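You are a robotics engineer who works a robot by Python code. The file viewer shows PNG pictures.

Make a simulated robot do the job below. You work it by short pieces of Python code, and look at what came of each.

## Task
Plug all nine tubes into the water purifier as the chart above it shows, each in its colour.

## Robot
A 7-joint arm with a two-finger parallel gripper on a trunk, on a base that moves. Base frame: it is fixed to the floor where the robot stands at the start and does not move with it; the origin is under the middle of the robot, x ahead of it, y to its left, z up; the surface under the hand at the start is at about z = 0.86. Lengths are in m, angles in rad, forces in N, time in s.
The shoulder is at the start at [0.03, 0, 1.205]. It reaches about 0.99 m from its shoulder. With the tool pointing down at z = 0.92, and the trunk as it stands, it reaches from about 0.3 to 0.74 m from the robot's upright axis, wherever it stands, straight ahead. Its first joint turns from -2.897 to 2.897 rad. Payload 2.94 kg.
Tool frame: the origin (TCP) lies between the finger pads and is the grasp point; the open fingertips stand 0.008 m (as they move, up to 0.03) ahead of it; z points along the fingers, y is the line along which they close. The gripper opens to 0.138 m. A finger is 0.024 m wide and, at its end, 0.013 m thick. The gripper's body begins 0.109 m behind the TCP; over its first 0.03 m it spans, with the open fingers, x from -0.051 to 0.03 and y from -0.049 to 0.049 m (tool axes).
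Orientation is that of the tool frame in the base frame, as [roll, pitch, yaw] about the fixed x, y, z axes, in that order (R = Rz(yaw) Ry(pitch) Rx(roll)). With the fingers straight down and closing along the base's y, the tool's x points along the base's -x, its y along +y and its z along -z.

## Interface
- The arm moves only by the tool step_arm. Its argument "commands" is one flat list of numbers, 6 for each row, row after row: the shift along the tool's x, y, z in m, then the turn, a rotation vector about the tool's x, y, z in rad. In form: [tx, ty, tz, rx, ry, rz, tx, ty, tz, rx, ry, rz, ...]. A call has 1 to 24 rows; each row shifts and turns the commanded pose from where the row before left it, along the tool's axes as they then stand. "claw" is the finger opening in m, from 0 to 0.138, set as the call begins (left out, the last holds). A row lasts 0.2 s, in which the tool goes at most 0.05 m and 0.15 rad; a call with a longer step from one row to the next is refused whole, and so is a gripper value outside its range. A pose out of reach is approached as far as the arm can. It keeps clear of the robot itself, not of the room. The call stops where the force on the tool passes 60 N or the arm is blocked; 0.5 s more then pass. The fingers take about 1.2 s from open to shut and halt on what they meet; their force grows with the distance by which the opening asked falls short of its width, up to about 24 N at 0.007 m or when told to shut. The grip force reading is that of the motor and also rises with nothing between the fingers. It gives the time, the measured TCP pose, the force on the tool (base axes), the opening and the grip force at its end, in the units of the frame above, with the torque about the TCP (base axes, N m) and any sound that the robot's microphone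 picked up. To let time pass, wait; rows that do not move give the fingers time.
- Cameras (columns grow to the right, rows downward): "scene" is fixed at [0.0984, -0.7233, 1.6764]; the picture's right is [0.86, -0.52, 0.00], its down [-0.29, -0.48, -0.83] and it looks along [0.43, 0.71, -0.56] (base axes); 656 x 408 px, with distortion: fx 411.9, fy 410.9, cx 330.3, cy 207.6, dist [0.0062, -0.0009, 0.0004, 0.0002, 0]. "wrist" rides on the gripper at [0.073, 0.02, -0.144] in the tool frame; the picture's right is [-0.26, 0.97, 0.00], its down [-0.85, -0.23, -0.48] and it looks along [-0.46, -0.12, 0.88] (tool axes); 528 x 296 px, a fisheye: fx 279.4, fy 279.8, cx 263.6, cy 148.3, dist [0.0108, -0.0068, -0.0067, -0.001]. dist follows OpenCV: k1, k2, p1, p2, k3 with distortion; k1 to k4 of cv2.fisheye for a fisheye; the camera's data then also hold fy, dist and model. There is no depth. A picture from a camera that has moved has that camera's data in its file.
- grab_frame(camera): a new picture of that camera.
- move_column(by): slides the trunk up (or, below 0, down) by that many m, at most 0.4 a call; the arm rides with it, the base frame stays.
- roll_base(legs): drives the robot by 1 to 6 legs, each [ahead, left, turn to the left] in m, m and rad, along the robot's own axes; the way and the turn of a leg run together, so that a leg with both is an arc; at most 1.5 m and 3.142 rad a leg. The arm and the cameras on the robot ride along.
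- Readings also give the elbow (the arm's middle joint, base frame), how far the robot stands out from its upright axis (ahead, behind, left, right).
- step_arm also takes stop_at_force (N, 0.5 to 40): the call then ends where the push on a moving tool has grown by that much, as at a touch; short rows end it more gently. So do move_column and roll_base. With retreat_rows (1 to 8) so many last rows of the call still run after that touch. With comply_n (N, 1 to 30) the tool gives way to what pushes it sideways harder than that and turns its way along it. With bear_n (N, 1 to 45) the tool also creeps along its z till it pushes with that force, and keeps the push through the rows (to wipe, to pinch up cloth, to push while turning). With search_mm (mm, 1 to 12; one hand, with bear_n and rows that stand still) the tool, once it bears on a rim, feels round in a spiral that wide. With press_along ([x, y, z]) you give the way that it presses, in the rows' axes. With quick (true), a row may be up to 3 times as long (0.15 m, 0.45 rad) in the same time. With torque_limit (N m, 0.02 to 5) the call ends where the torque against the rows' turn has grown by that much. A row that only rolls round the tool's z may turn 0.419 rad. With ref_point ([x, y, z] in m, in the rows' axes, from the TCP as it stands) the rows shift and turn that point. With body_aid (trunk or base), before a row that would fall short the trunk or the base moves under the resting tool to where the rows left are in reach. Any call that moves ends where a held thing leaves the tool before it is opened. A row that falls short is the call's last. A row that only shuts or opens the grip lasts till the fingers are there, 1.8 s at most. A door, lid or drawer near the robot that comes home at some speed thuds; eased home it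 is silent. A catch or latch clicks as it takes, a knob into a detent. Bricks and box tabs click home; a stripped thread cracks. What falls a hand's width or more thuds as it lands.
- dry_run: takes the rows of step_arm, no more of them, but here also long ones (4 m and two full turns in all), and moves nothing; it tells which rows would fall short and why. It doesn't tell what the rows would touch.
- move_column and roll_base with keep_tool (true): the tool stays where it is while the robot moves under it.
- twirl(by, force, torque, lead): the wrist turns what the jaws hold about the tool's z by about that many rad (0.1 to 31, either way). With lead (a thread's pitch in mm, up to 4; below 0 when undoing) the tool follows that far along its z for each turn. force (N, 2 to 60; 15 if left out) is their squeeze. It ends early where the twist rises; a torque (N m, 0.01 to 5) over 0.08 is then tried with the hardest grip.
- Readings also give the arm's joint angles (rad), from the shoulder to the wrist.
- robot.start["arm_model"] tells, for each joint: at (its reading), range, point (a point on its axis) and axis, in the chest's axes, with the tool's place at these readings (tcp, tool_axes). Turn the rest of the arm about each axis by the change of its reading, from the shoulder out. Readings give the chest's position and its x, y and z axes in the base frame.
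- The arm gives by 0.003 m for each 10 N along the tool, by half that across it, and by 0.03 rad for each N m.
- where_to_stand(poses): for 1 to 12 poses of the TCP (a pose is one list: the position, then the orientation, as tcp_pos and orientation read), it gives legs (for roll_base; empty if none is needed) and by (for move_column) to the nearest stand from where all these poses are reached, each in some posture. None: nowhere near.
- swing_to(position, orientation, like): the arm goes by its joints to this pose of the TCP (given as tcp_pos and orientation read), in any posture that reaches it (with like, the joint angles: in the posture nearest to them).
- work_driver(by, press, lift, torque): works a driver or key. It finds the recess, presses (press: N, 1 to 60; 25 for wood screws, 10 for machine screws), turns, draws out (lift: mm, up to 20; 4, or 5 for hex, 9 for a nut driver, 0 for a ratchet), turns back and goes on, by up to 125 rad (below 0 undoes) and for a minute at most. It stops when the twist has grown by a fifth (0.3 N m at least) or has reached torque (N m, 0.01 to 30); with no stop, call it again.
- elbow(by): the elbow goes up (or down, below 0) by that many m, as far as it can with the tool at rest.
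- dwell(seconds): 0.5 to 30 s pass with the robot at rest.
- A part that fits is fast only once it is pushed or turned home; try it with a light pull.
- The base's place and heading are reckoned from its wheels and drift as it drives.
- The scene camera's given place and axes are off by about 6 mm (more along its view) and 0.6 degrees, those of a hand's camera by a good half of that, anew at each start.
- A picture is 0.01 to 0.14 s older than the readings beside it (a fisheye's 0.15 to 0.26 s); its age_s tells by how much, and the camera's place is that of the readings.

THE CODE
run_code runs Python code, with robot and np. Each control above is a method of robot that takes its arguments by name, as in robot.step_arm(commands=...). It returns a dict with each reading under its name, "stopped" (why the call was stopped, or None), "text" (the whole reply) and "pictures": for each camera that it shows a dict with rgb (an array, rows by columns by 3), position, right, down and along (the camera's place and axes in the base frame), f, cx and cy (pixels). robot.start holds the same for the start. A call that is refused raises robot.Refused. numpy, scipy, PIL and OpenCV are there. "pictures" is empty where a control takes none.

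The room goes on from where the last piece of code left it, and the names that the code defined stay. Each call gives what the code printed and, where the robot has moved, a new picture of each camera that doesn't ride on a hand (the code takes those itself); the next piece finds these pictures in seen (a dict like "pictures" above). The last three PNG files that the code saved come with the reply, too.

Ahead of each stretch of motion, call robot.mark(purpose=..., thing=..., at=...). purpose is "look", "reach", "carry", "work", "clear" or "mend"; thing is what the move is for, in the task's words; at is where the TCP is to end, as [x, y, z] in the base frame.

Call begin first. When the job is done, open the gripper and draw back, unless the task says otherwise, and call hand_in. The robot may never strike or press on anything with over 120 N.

Request:
begin()

```text
The code runs in /workdir/runs/start0.
t: 0.0
tcp_pos: [0.4429, 0.003, 1.2237]
orientation: [-3.14, -0.001, 3.141]
contact_force: [1.1, -0.6, 0.7]
wrist_torque: [0.02, -0.01, 0.02]
opening: 0.1379
grip_force: 0.0
joint angles: [-0.511, 0.106, -0.546, 1.761, 0.058, 1.292, -0.049]
elbow: [0.0981, 0.0178, 1.561]
trunk travel left (down, up): [-0.425, 0.029]
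robot x, y, heading: [0.0018, -0.0005, 0.005]
stands out: [0.494, 0.283, 0.283, 0.283]
chest position: [-0.0, 0.0002, 1.2042]
chest axes: [[1.0, 0.0, 0.0], [0.0, 1.0, 0.0], [0.0, 0.0, 1.0]]
at 0 s; pictures: scene
```

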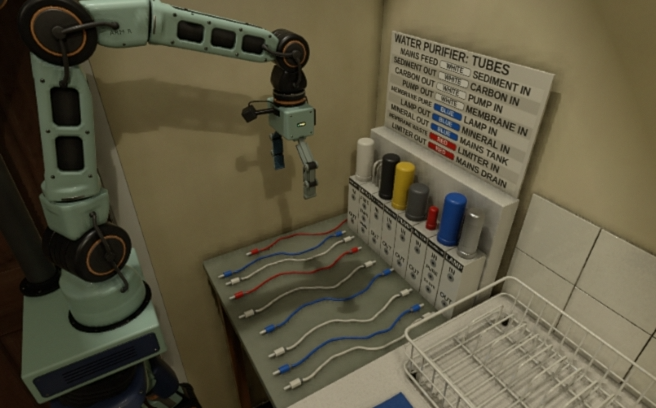

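```python
from PIL import Image
import cv2, json
print(robot.start.keys())
print({k:v for k,v in robot.start.items() if k not in('pictures',)})
r=robot.grab_frame(camera='scene'); p=r['pictures']['scene']
print({k:v for k,v in p.items() if k!='rgb'})
Image.fromarray(p['rgb']).resize((1968,1224),Image.LANCZOS).save('scene3.png')
r=robot.grab_frame(camera='wrist'); w=r['pictures']['wrist']
print({k:v for k,v in w.items() if k!='rgb'})
Image.fromarray(w['rgb']).resize((1584,888),Image.LANCZOS).save('w.png')
```

```text
dict_keys(['stopped', 'text', 't', 'tcp_pos', 'orientation', 'contact_force', 'wrist_torque', 'opening', 'grip_force', 'joint angles', 'elbow', 'trunk travel left (down, up)', 'robot x, y, heading', 'stands out', 'chest position', 'chest axes', 'pictures', 'arm_model'])
{'stopped': None, 'text': 't: 0.0\ntcp_pos: [0.4429, 0.003, 1.2237]\norientation: [-3.14, -0.001, 3.141]\ncontact_force: [1.1, -0.6, 0.7]\nwrist_torque: [0.02, -0.01, 0.02]\nopening: 0.1379\ngrip_force: 0.0\njoint angles: [-0.511, 0.106, -0.546, 1.761, 0.058, 1.292, -0.049]\nelbow: [0.0981, 0.0178, 1.561]\ntrunk travel left (down, up): [-0.425, 0.029]\nrobot x, y, heading: [0.0018, -0.0005, 0.005]\nstands out: [0.494, 0.283, 0.283, 0.283]\nchest position: [-0.0, 0.0002, 1.2042]\nchest axes: [[1.0, 0.0, 0.0], [0.0, 1.0, 0.0], [0.0, 0.0, 1.0]]', 't': 0.0, 'tcp_pos': [0.4429, 0.003, 1.2237], 'orientation': [-3.14, -0.001, 3.141], 'contact_force': [1.1, -0.6, 0.7], 'wrist_torque': [0.02, -0.01, 0.02], 'opening': 0.1379, 'grip_force': 0.0, 'joint angles': [-0.511, 0.106, -0.546, 1.761, 0.058, 1.292, -0.049], 'elbow': [0.0981, 0.0178, 1.561], 'trunk travel left (down, up)': [-0.425, 0.029], 'robot x, y, heading': [0.0018, -0.0005, 0.005], 'stands out': [0.494, 0.283, 0.283, 0.283], 'chest position':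 [-0.0, 0.0002, 1.2042], 'chest axes': [[1.0, 0.0, 0.0], [0.0, 1.0, 0.0], [0.0, 0.0, 1.0]], 'arm_model': {'at': [-0.51156, 0.10559, -0.54611, 1.76051, 0.05707, 1.29085, -0.04817], 'range': [[-2.86234, 2.86234], [-1.46608, 2.05949], [-2.56563, 2.56563], [0.03491, 2.56563], [-2.86234, 2.86234], [-2.00713, 2.00713], [-3.00197, 3.00197]], 'point': [[0.03, 0.0, -0.14], [0.03, 0.0, 0.0], [0.0399, 0.0056, 0.1074], [0.0972, 0.0173, 0.3549], [0.2142, 0.0137, 0.3568], [0.4427, 0.0027, 0.2911], [0.4427, 0.0027, 0.2211]], 'axis': [[0.0, 0.0, -1.0], [-0.4895, 0.872, 0.0], [0.092, 0.0516, 0.9944], [0.0321, 0.998, -0.0548], [0.96, -0.046, -0.2761], [0.0479, 0.9989, 0.0001], [0.0002, 0.0001, -1.0]], 'slides': [False, False, False, False, False, False, False], 'tcp': [0.4427, 0.0027, 0.0191], 'tool_axes': [[-1.0, -0.0002, -0.0002], [-0.0002, 1.0, 0.0001], [0.0002, 0.0001, -1.0]]}}
{'position': array([ 0.0984, -0.7233,  1.6764]), 'right': array([ 0.8566, -0.516 ,  0.    ]), 'down': array([-0.2898, -0.4811, -0.8274]), 'along': array([ 0.4269,  0.7087, -0.5617]), 'f': 411.9, 'cx': 330.3, 'cy': 207.6, 'fy': 410.9, 'dist': array([ 0.0062, -0.0009,  0.0004,  0.0002,  0.    ]), 'model': 'radial', 'age_s': 0.08}
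{'position': array([0.3706, 0.0216, 1.3692]), 'right': array([0.2608, 0.9654, 0.0011]), 'down': array([ 0.8485, -0.2297,  0.4767]), 'along': array([ 0.4604, -0.1234, -0.8791]), 'f': 279.4, 'cx': 263.6, 'cy': 148.3, 'fy': 279.8, 'dist': array([ 0.0108, -0.0068, -0.0067, -0.001 ]), 'model': 'fisheye', 'age_s': 0.208}
at 0 s; pictures: scene3.png, w.png
```

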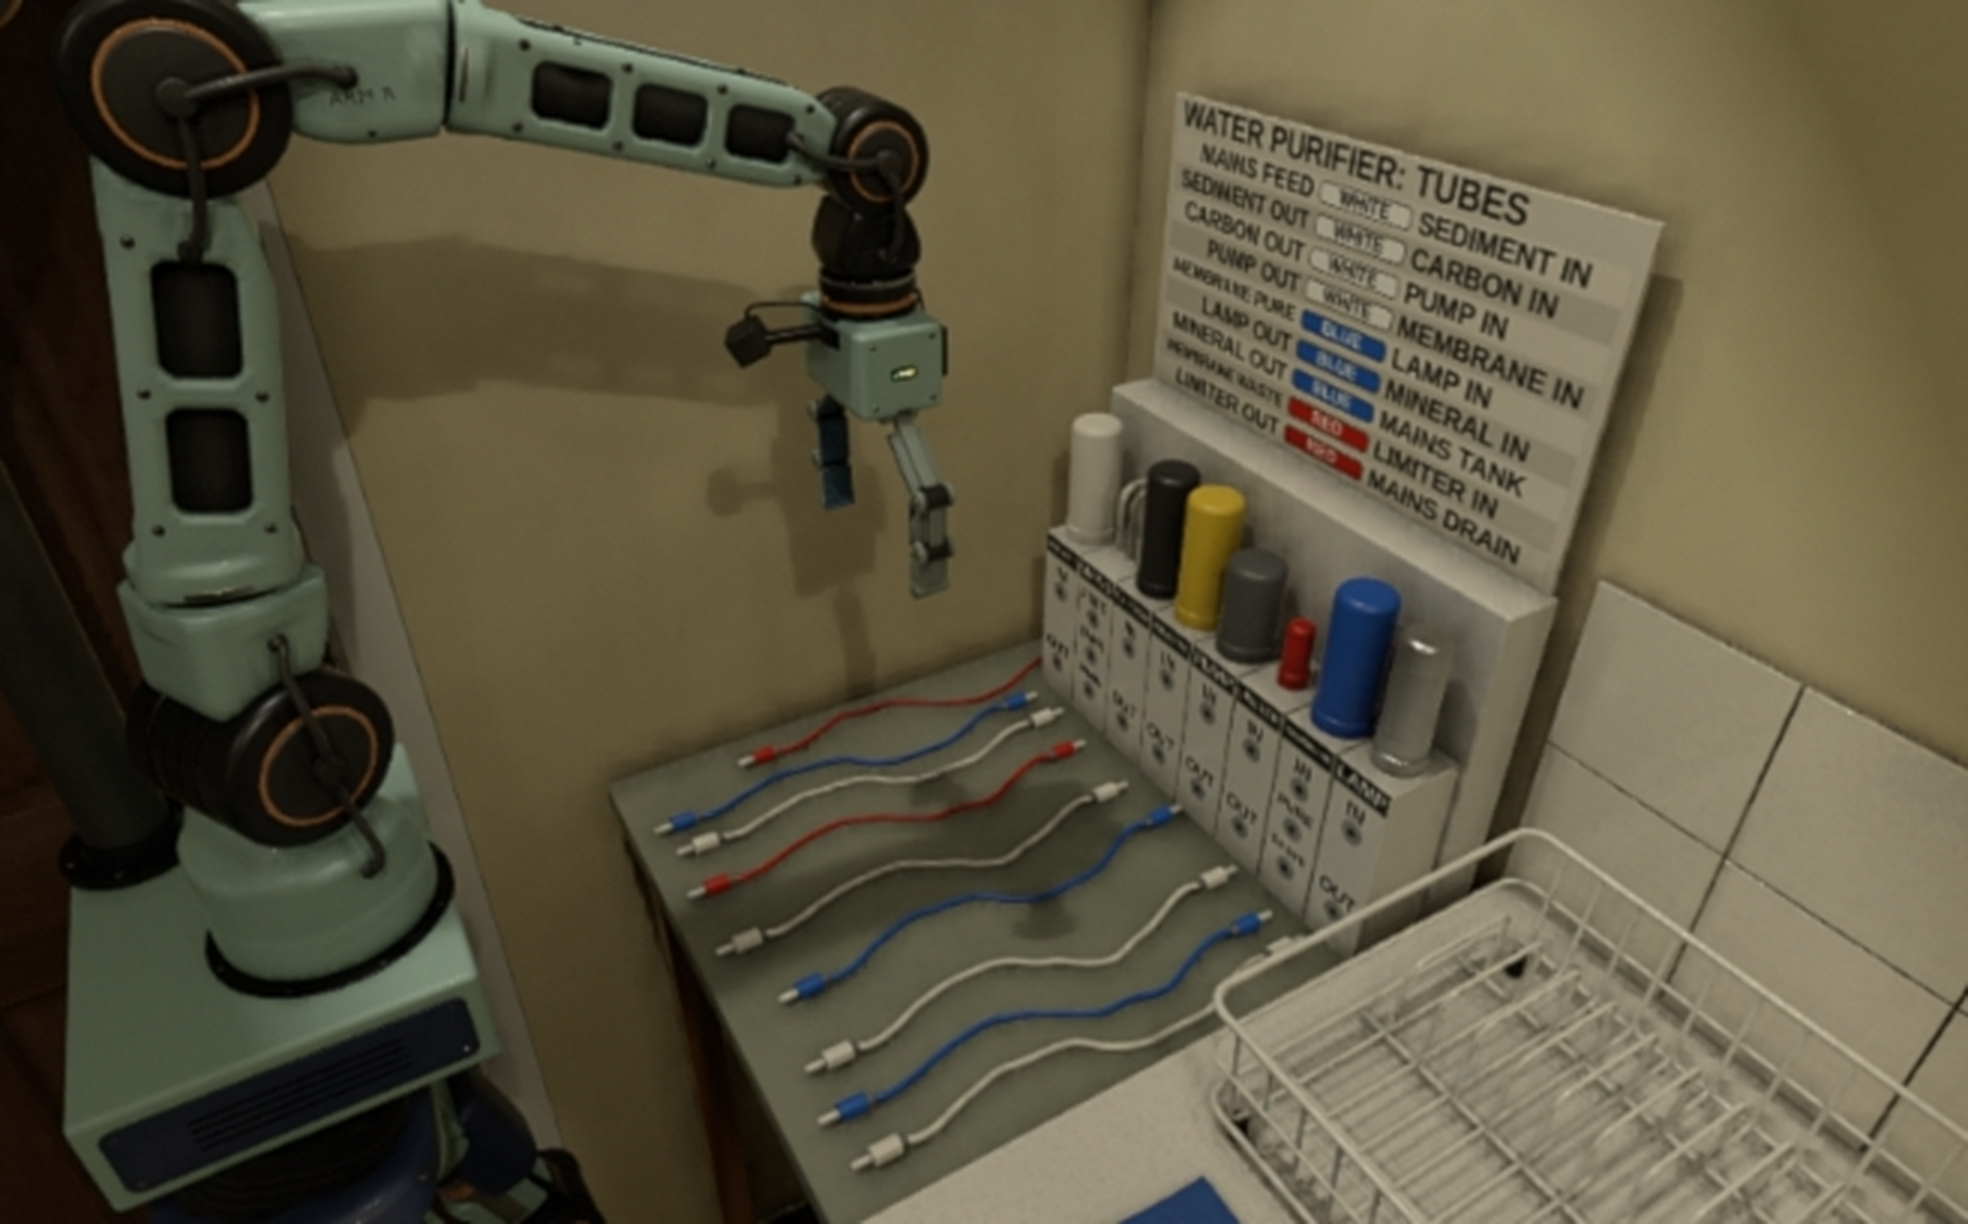

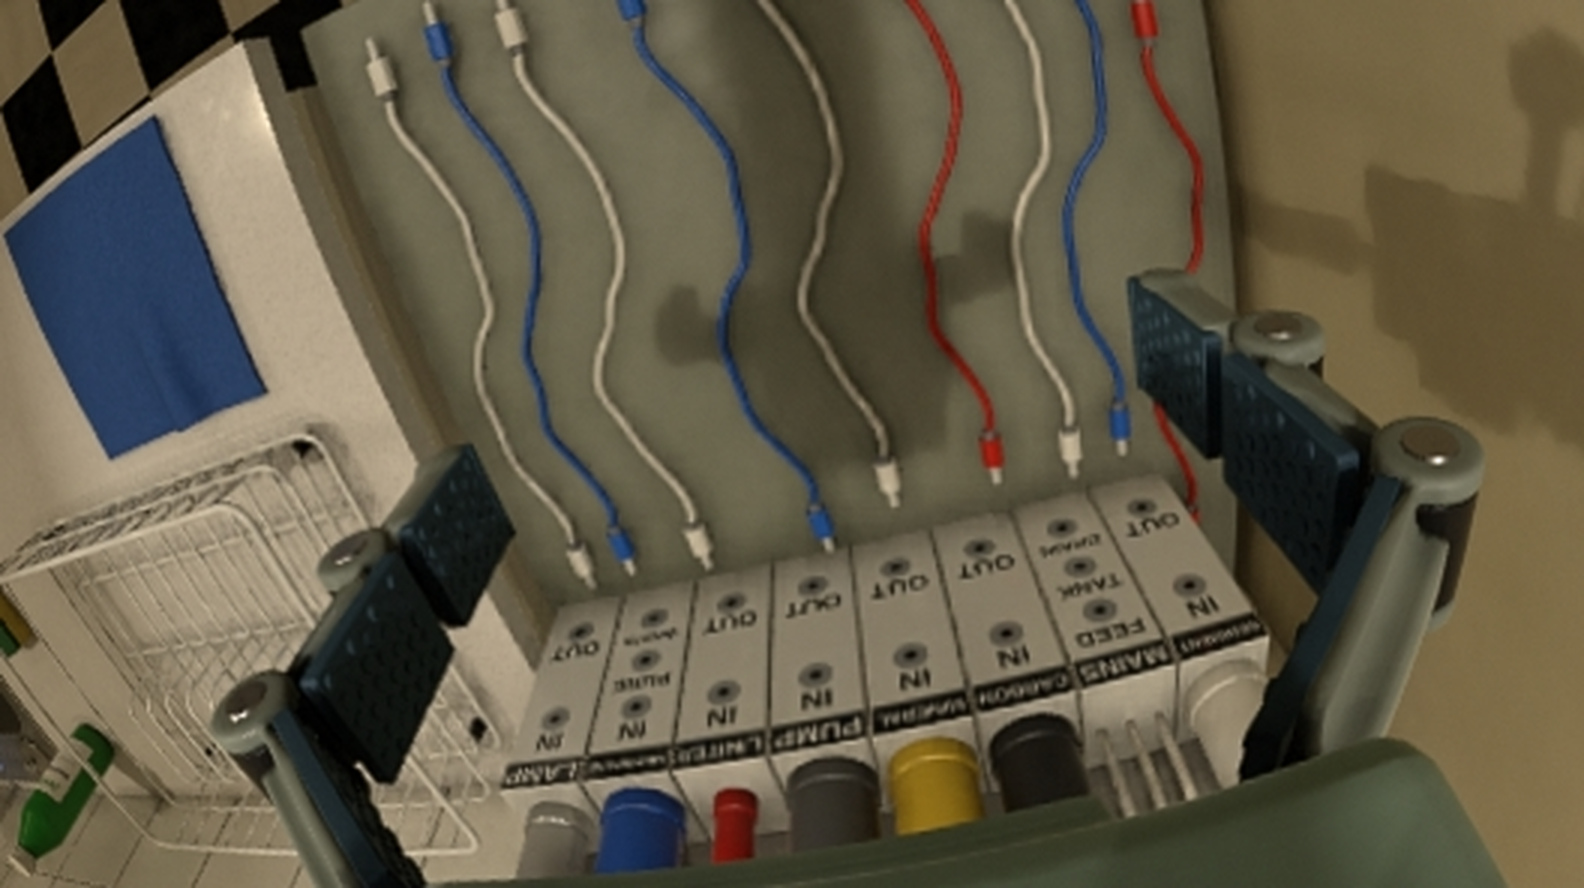

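```python
from scipy.spatial.transform import Rotation as Rot
def camR(c): return np.stack([c['right'],c['down'],c['along']],1)
def K(c): return np.array([[c['f'],0,c['cx']],[0,c['fy'],c['cy']],[0,0,1.]])
def ray(c,uv):
    uv=np.array(uv,float).reshape(-1,1,2)
    if c['model']=='fisheye': n=cv2.fisheye.undistortPoints(uv,K(c),np.array(c['dist'],float))
    else: n=cv2.undistortPoints(uv,K(c),np.array(c['dist'],float))
    n=n.reshape(-1,2); d=np.c_[n,np.ones(len(n))]@camR(c).T
    return d/np.linalg.norm(d,axis=1,keepdims=True)
def proj(c,P):
    P=np.array(P,float).reshape(-1,3); q=(P-c['position'])@camR(c)
    if c['model']=='fisheye':
        r=np.hypot(q[:,0],q[:,1]); th=np.arctan2(r,q[:,2]); k=c['dist']
        td=th*(1+k[0]*th**2+k[1]*th**4+k[2]*th**6+k[3]*th**8)
        s=td/np.maximum(r,1e-12)
        return np.c_[c['f']*q[:,0]*s+c['cx'],c['fy']*q[:,1]*s+c['cy']]
    return cv2.projectPoints(q.reshape(-1,1,3),np.zeros(3),np.zeros(3),K(c),np.array(c['dist'],float))[0].reshape(-1,2)
def hit(c,uv,ax,val):
    d=ray(c,uv); t=(val-c['position'][ax])/d[:,ax]; return c['position']+d*t[:,None]
def tri(obs):
    A=np.zeros((3,3));b=np.zeros(3)
    for c,uv in obs:
        d=ray(c,uv)[0];M=np.eye(3)-np.outer(d,d);A+=M;b+=M@c['position']
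    P=np.linalg.solve(A,b)
    return P,[np.round(proj(c,P)[0]-uv,1) for c,uv in obs]
def grab(cam,n=4):
    ims=[]
    for i in range(n):
        c=robot.grab_frame(camera=cam)['pictures'][cam]; ims.append(c['rgb'].astype(float))
    c=dict(c); c['rgb']=np.clip(np.mean(ims,0),0,255).round().astype(np.uint8); return c
def crop(c,box,s,fn,marks=None,gain=1.0,grid=True):
    x0,y0,x1,y1=[int(v) for v in box]
    x0=max(x0,0);y0=max(y0,0);x1=min(x1,c['rgb'].shape[1]);y1=min(y1,c['rgb'].shape[0])
    im=cv2.resize(c['rgb'][y0:y1,x0:x1],None,fx=s,fy=s,interpolation=cv2.INTER_CUBIC)
    im=np.clip(im.astype(float)*gain,0,255).astype(np.uint8).copy()
    if grid:
        st=10 if s>=6 else 20
        for u in range((x0//st+1)*st,x1,st):
            X=int((u-x0+.5)*s); cv2.line(im,(X,0),(X,8),(255,255,0),1); cv2.putText(im,str(u),(X-12,20),0,0.4,(255,255,0),1)
        for v in range((y0//st+1)*st,y1,st):
            Y=int((v-y0+.5)*s); cv2.line(im,(0,Y),(8,Y),(255,255,0),1); cv2.putText(im,str(v),(10,Y+4),0,0.4,(255,255,0),1)
    if marks is not None:
        for m in np.array(marks).reshape(-1,2):
            cv2.drawMarker(im,(int((m[0]-x0+.5)*s),int((m[1]-y0+.5)*s)),(0,255,0),cv2.MARKER_CROSS,9,1)
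    if fn: Image.fromarray(im).save(fn)
    return im
S0=grab('scene',8); W0=grab('wrist',8)
crop(S0,(335,120,525,330),7,'a.png',gain=1.3)
crop(W0,(155,130,435,296),6,'b.png',gain=1.3)
crop(S0,(380,20,560,200),7,'c.png',gain=1.3)
```

```text
at 0 s; pictures: a.png, b.png, c.png
```

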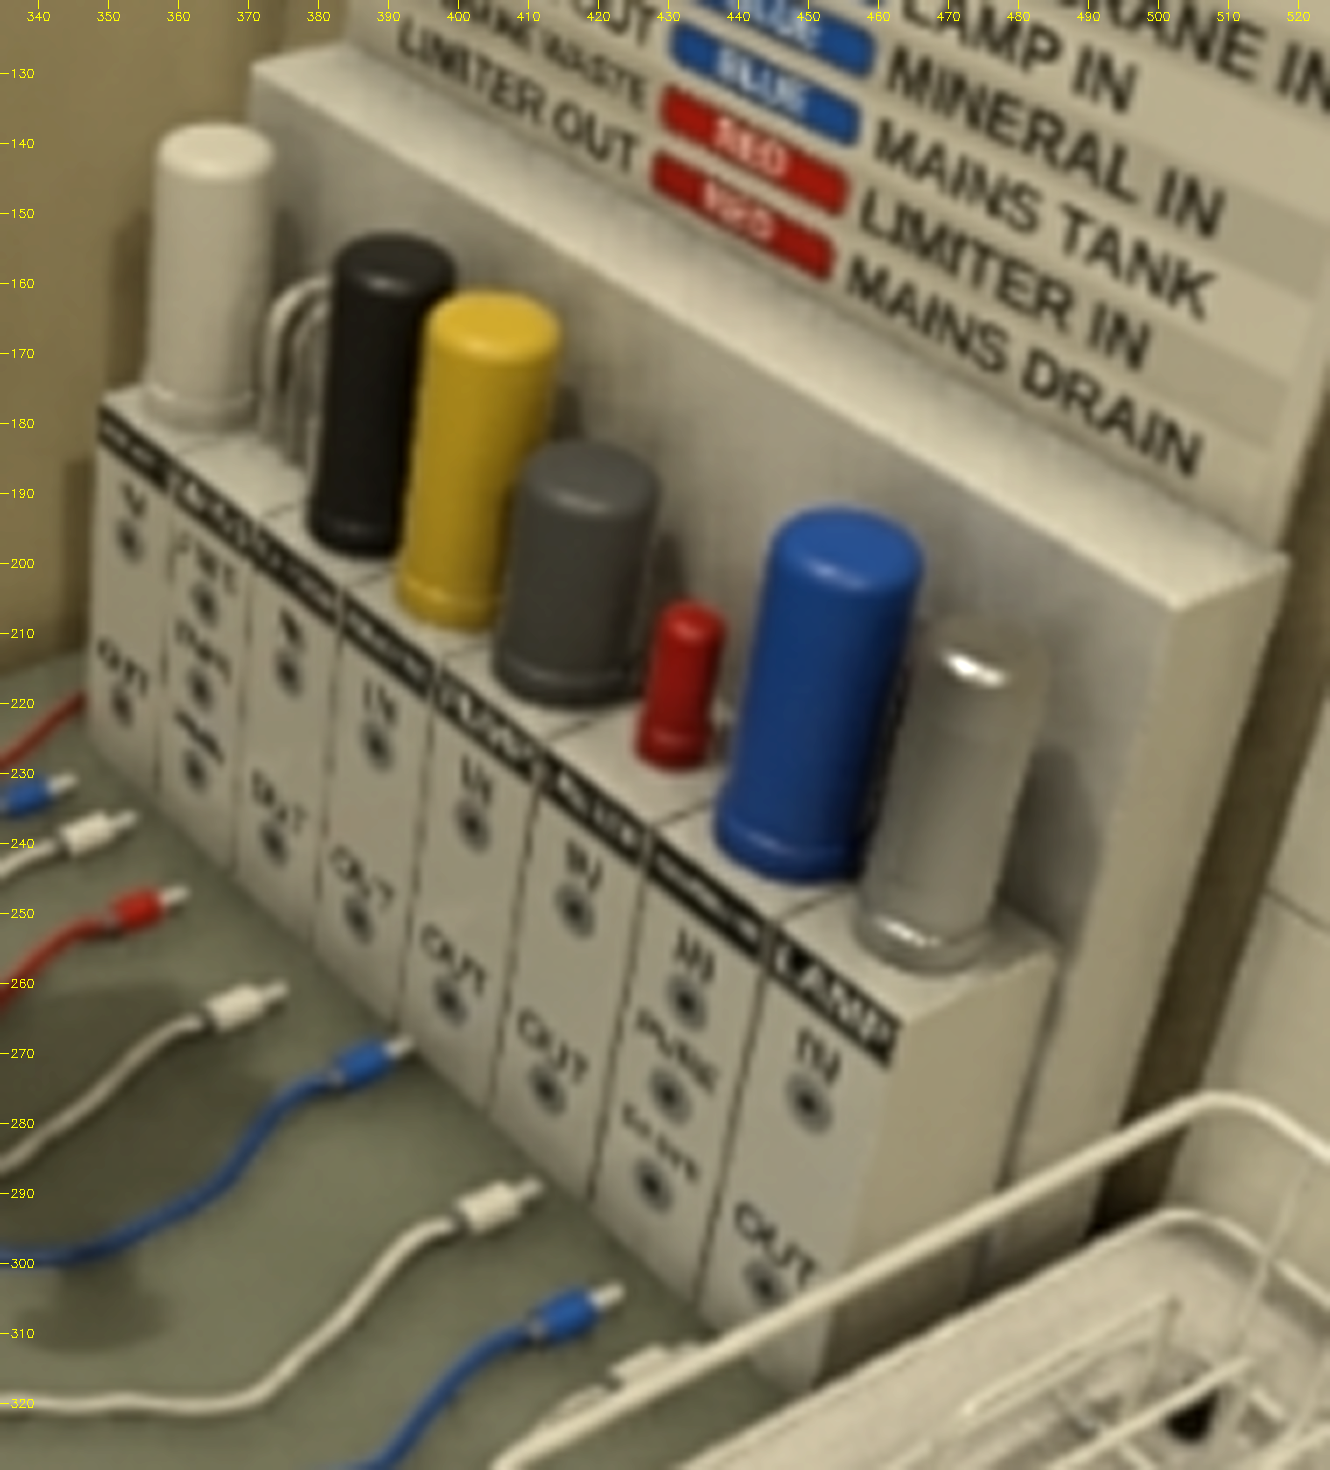

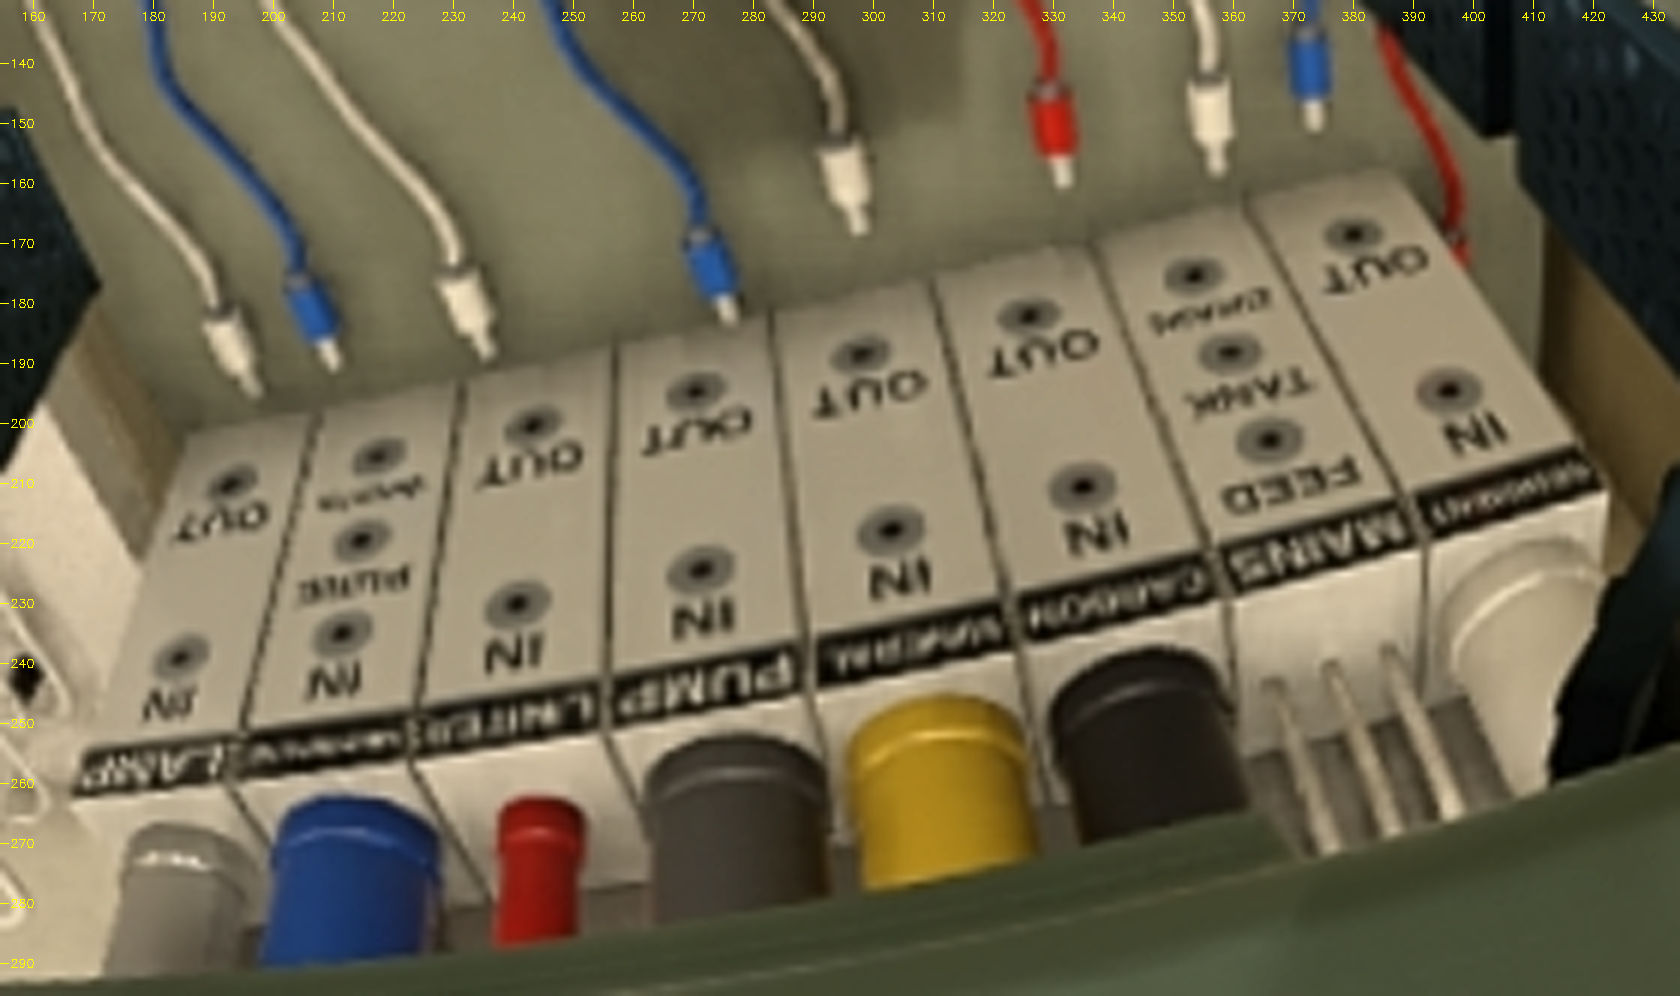

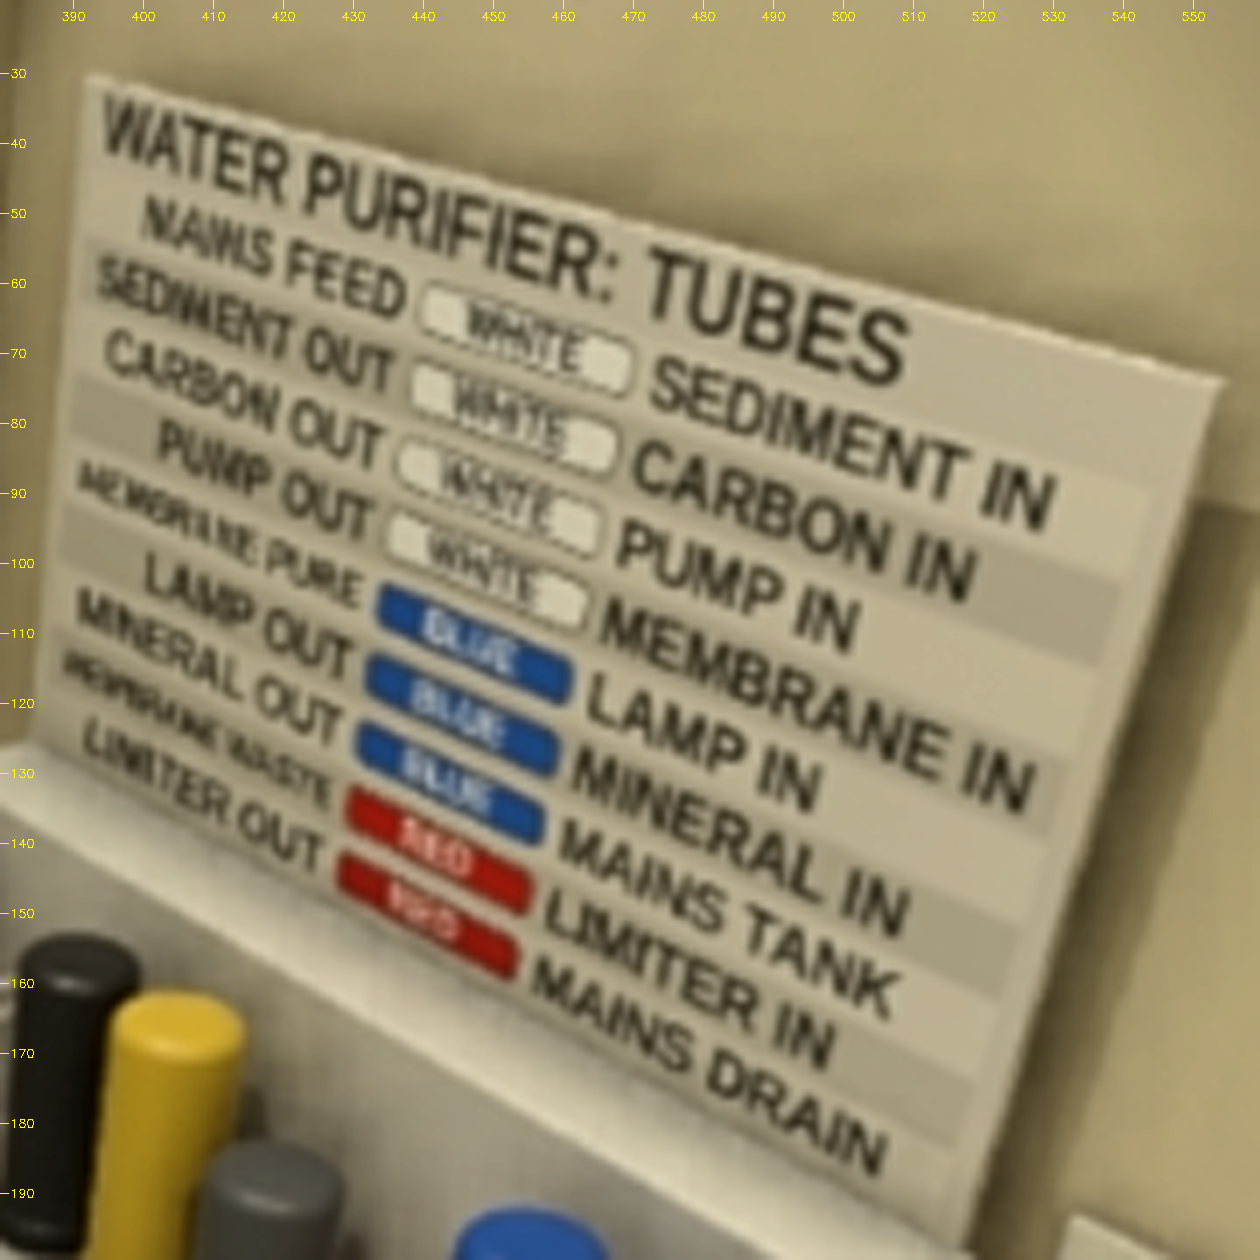

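```python
def uv(X,Y,x0,y0,s): return np.array([x0+(X+.5)/s-.5,y0+(Y+.5)/s-.5])
names=['SED_IN','SED_OUT','FEED','TANK','DRAIN','CARB_IN','CARB_OUT','MIN_IN','MIN_OUT','PUMP_IN','PUMP_OUT','LIM_IN','LIM_OUT','MEM_IN','PURE','WASTE','LAMP_IN','LAMP_OUT']
sp=[(128,540),(120,706),(204,603),(200,688),(195,770),(289,672),(272,843),(376,745),(358,919),(472,824),(450,1001),(576,910),(546,1089),(686,1001),(668,1095),(652,1183),(808,1102),(765,1283)]
wp=[(1449,390),(1354,234),(1269,440),(1231,353),(1194,274),(1083,486),(1028,314),(891,530),(861,354),(702,569),(695,391),(518,604),(534,425),(343,633),(361,540),(379,456),(181,658),(231,483)]
SP={n:uv(*a,335,120,7) for n,a in zip(names,sp)}; WP={n:uv(*a,155,130,6) for n,a in zip(names,wp)}
np.set_printoptions(precision=4,suppress=True,linewidth=160)
P0={}
for n in names:
    P,e=tri([(S0,SP[n]),(W0,WP[n])]); P0[n]=P; print(n,P,e)
crop(S0,(200,210,440,400),7,'a.png',gain=1.3)
crop(W0,(100,0,420,200),5,'b.png',gain=1.3)
```

```text
SED_IN [0.7351 0.1864 0.9731] [array([ 1.3, -1.7]), array([-1. , -3.4])]
SED_OUT [0.7361 0.188  0.8777] [array([ 1.5, -1.5]), array([-0.7, -3.2])]
FEED [0.7329 0.1232 0.9757] [array([ 1.4, -1.8]), array([-1. , -3.6])]
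TANK [0.7346 0.1245 0.9277] [array([ 1.4, -1.6]), array([-0.8, -3.3])]
DRAIN [0.7345 0.1247 0.8806] [array([ 1.4, -1.4]), array([-0.6, -2.9])]
CARB_IN [0.7339 0.062  0.9749] [array([ 1.4, -1.8]), array([-0.9, -3.4])]
CARB_OUT [0.7326 0.062  0.8821] [array([ 1.5, -1.5]), array([-0.6, -3.1])]
MIN_IN [ 0.7321 -0.0001  0.9767] [array([ 1.4, -1.8]), array([-0.9, -3.5])]
MIN_OUT [0.7325 0.0001 0.883 ] [array([ 1.5, -1.6]), array([-0.6, -3. ])]
PUMP_IN [ 0.732  -0.0613  0.9769] [array([ 1.5, -1.9]), array([-0.8, -3.4])]
PUMP_OUT [ 0.7325 -0.0615  0.8836] [array([ 1.6, -1.6]), array([-0.6, -2.9])]
LIM_IN [ 0.7319 -0.1228  0.9772] [array([ 1.6, -1.9]), array([-0.7, -3.3])]
LIM_OUT [ 0.7316 -0.1225  0.8845] [array([ 1.7, -1.7]), array([-0.6, -3. ])]
MEM_IN [ 0.7307 -0.1837  0.9785] [array([ 1.6, -2. ]), array([-0.7, -3.2])]
PURE [ 0.7307 -0.1839  0.9322] [array([ 1.7, -1.9]), array([-0.6, -3.1])]
WASTE [ 0.7313 -0.1836  0.8854] [array([ 1.7, -1.7]), array([-0.5, -2.8])]
LAMP_IN [ 0.7307 -0.2448  0.9788] [array([ 1.7, -2.1]), array([-0.6, -3.2])]
LAMP_OUT [ 0.7299 -0.2445  0.8876] [array([ 1.6, -1.7]), array([-0.5, -2.6])]
at 0 s; pictures: a.png, b.png
```

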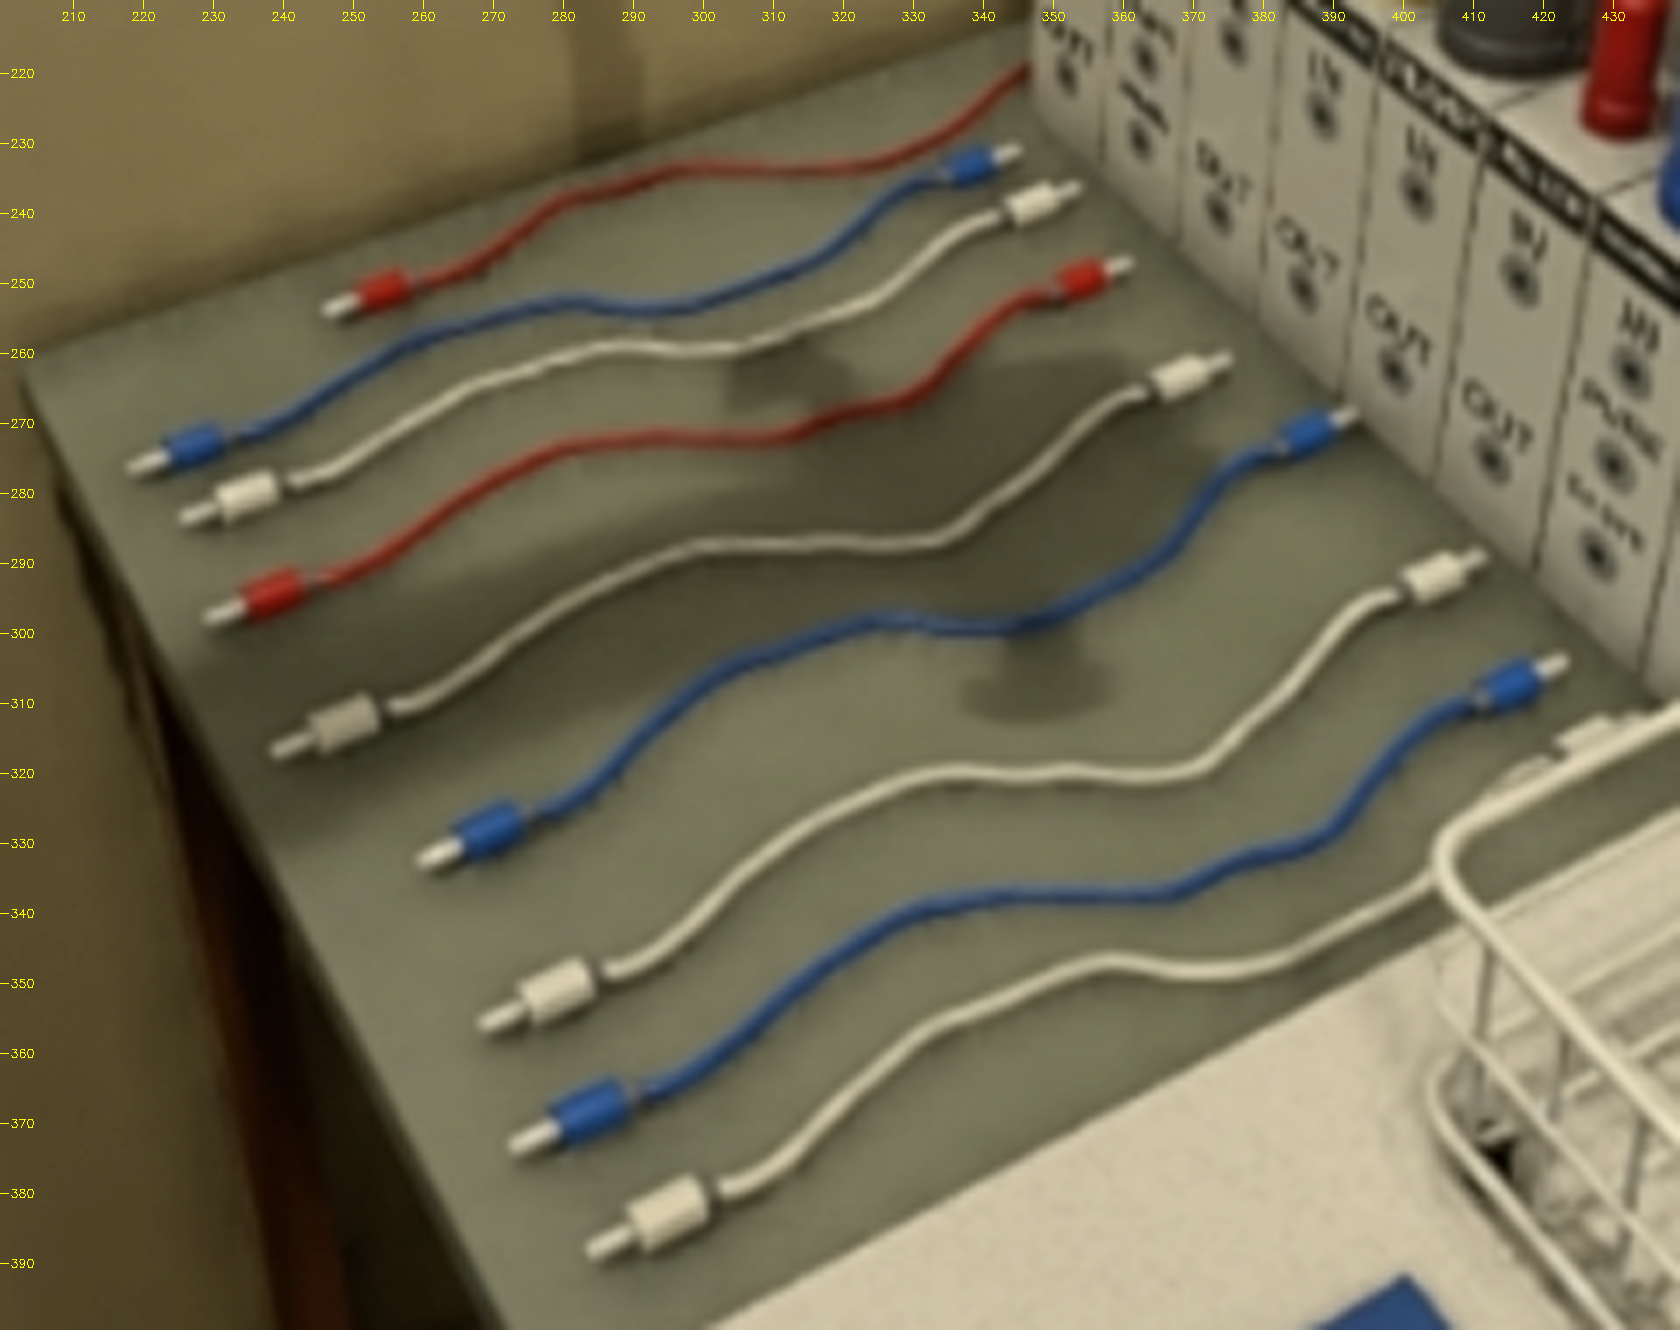

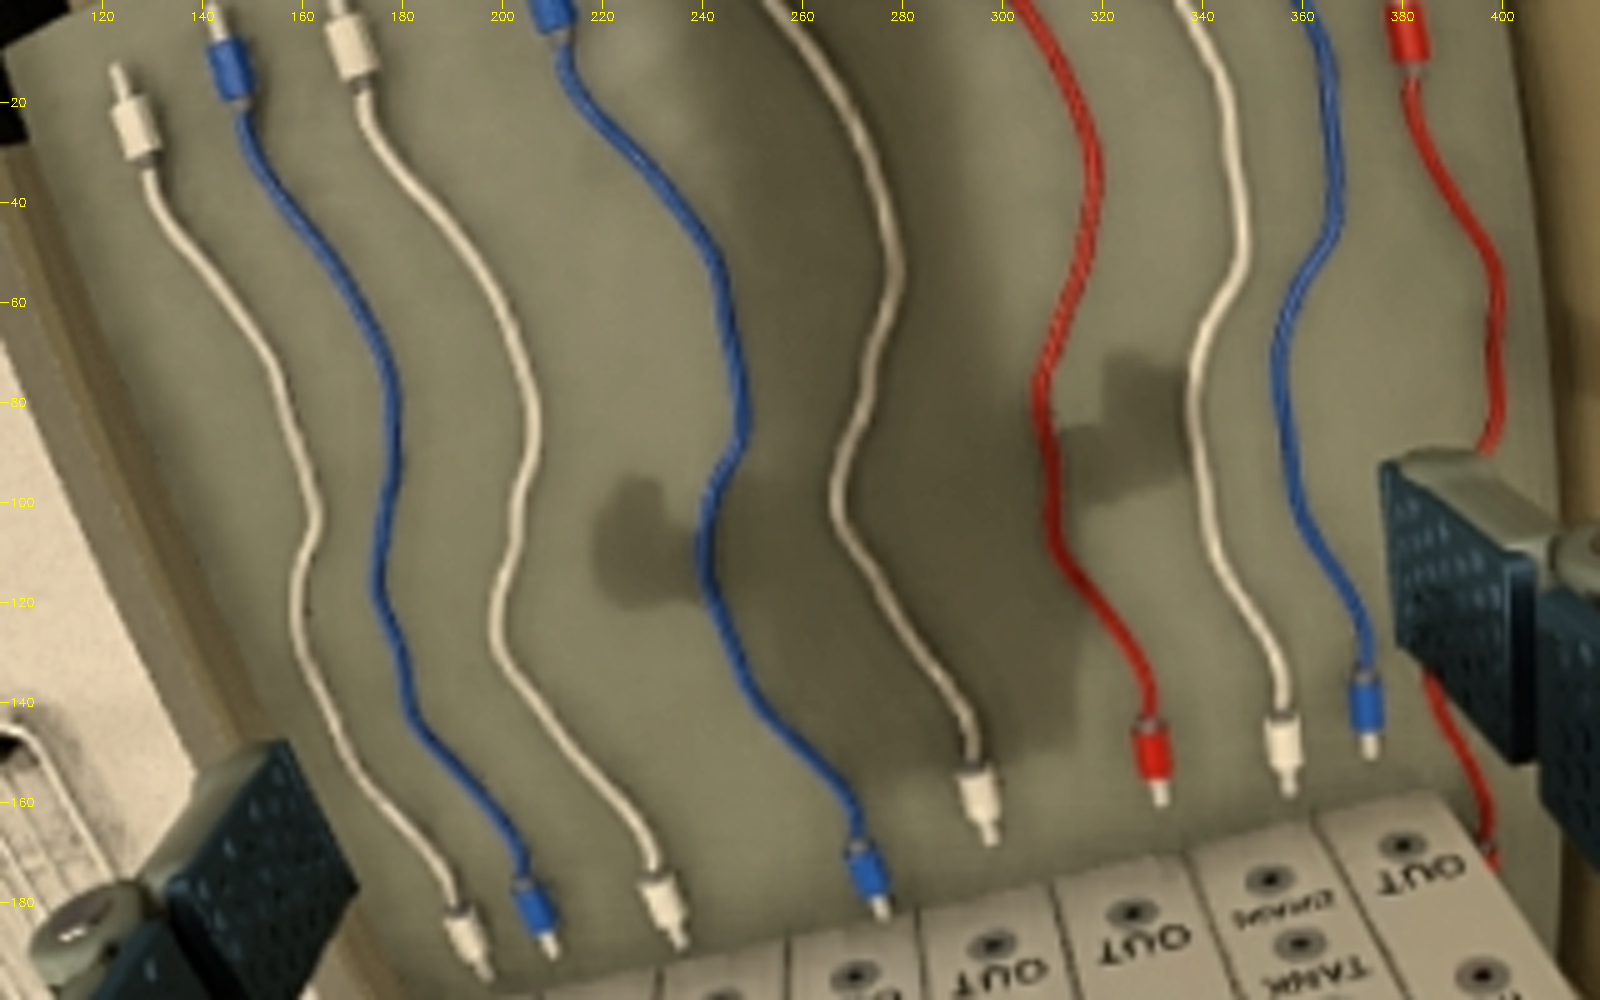

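```python
sN={1:(383,290),2:(194,445),3:(246,495),4:(274,593),5:(344,722),6:(489,828),7:(558,992),8:(589,1110),9:(668,1213)}
sF={2:(970,165),3:(1031,203),4:(1081,277),5:(1180,377),6:(1308,432),7:(1433,577),8:(1513,685)}
wN={1:(1408,33),7:(351,45),8:(229,68),9:(136,126)}
wF={2:(1366,705),3:(1284,742),4:(1152,755),5:(978,797),6:(866,873),7:(663,905),8:(533,908),9:(468,938)}
sN={k:uv(*v,200,210,7) for k,v in sN.items()};sF={k:uv(*v,200,210,7) for k,v in sF.items()}
wN={k:uv(*v,100,0,5) for k,v in wN.items()};wF={k:uv(*v,100,0,5) for k,v in wF.items()}
for k in wN: print('N',k,*tri([(S0,sN[k]),(W0,wN[k])]))
for k in sF: print('F',k,*tri([(S0,sF[k]),(W0,wF[k])]))
print(robot.start['arm_model'])
crop(S0,(0,0,656,408),3,'a.png',gain=1.3)
crop(W0,(0,0,528,296),3,'b.png',gain=1.3)
```

```text
N 1 [0.4069 0.2447 0.8413] [array([0.7, 0. ]), array([ 0.2, -1.1])]
N 7 [ 0.3136 -0.1395  0.8536] [array([ 1.2, -0.2]), array([ 0. , -1.5])]
N 8 [ 0.3032 -0.187   0.8558] [array([ 1.6, -0.3]), array([ 0. , -1.9])]
N 9 [ 0.3088 -0.2319  0.8551] [array([ 1.7, -0.4]), array([-0. , -1.9])]
F 2 [0.6819 0.1857 0.8458] [array([ 1.5, -1.1]), array([-0.4, -2.8])]
F 3 [0.69   0.1458 0.8467] [array([ 1.4, -1.1]), array([-0.4, -2.7])]
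F 4 [0.6779 0.086  0.8506] [array([ 1.6, -1.2]), array([-0.4, -2.9])]
F 5 [0.6772 0.0087 0.8514] [array([ 1.7, -1.4]), array([-0.5, -3.1])]
F 6 [ 0.7019 -0.0474  0.8526] [array([ 1.6, -1.5]), array([-0.5, -2.9])]
F 7 [ 0.6933 -0.1391  0.8538] [array([ 2. , -1.7]), array([-0.5, -3.2])]
F 8 [ 0.6821 -0.1981  0.8533] [array([ 1.7, -1.5]), array([-0.4, -2.6])]
{'at': [-0.51156, 0.10559, -0.54611, 1.76051, 0.05707, 1.29085, -0.04817], 'range': [[-2.86234, 2.86234], [-1.46608, 2.05949], [-2.56563, 2.56563], [0.03491, 2.56563], [-2.86234, 2.86234], [-2.00713, 2.00713], [-3.00197, 3.00197]], 'point': [[0.03, 0.0, -0.14], [0.03, 0.0, 0.0], [0.0399, 0.0056, 0.1074], [0.0972, 0.0173, 0.3549], [0.2142, 0.0137, 0.3568], [0.4427, 0.0027, 0.2911], [0.4427, 0.0027, 0.2211]], 'axis': [[0.0, 0.0, -1.0], [-0.4895, 0.872, 0.0], [0.092, 0.0516, 0.9944], [0.0321, 0.998, -0.0548], [0.96, -0.046, -0.2761], [0.0479, 0.9989, 0.0001], [0.0002, 0.0001, -1.0]], 'slides': [False, False, False, False, False, False, False], 'tcp': [0.4427, 0.0027, 0.0191], 'tool_axes': [[-1.0, -0.0002, -0.0002], [-0.0002, 1.0, 0.0001], [0.0002, 0.0001, -1.0]]}
at 0 s; pictures: a.png, b.png
```

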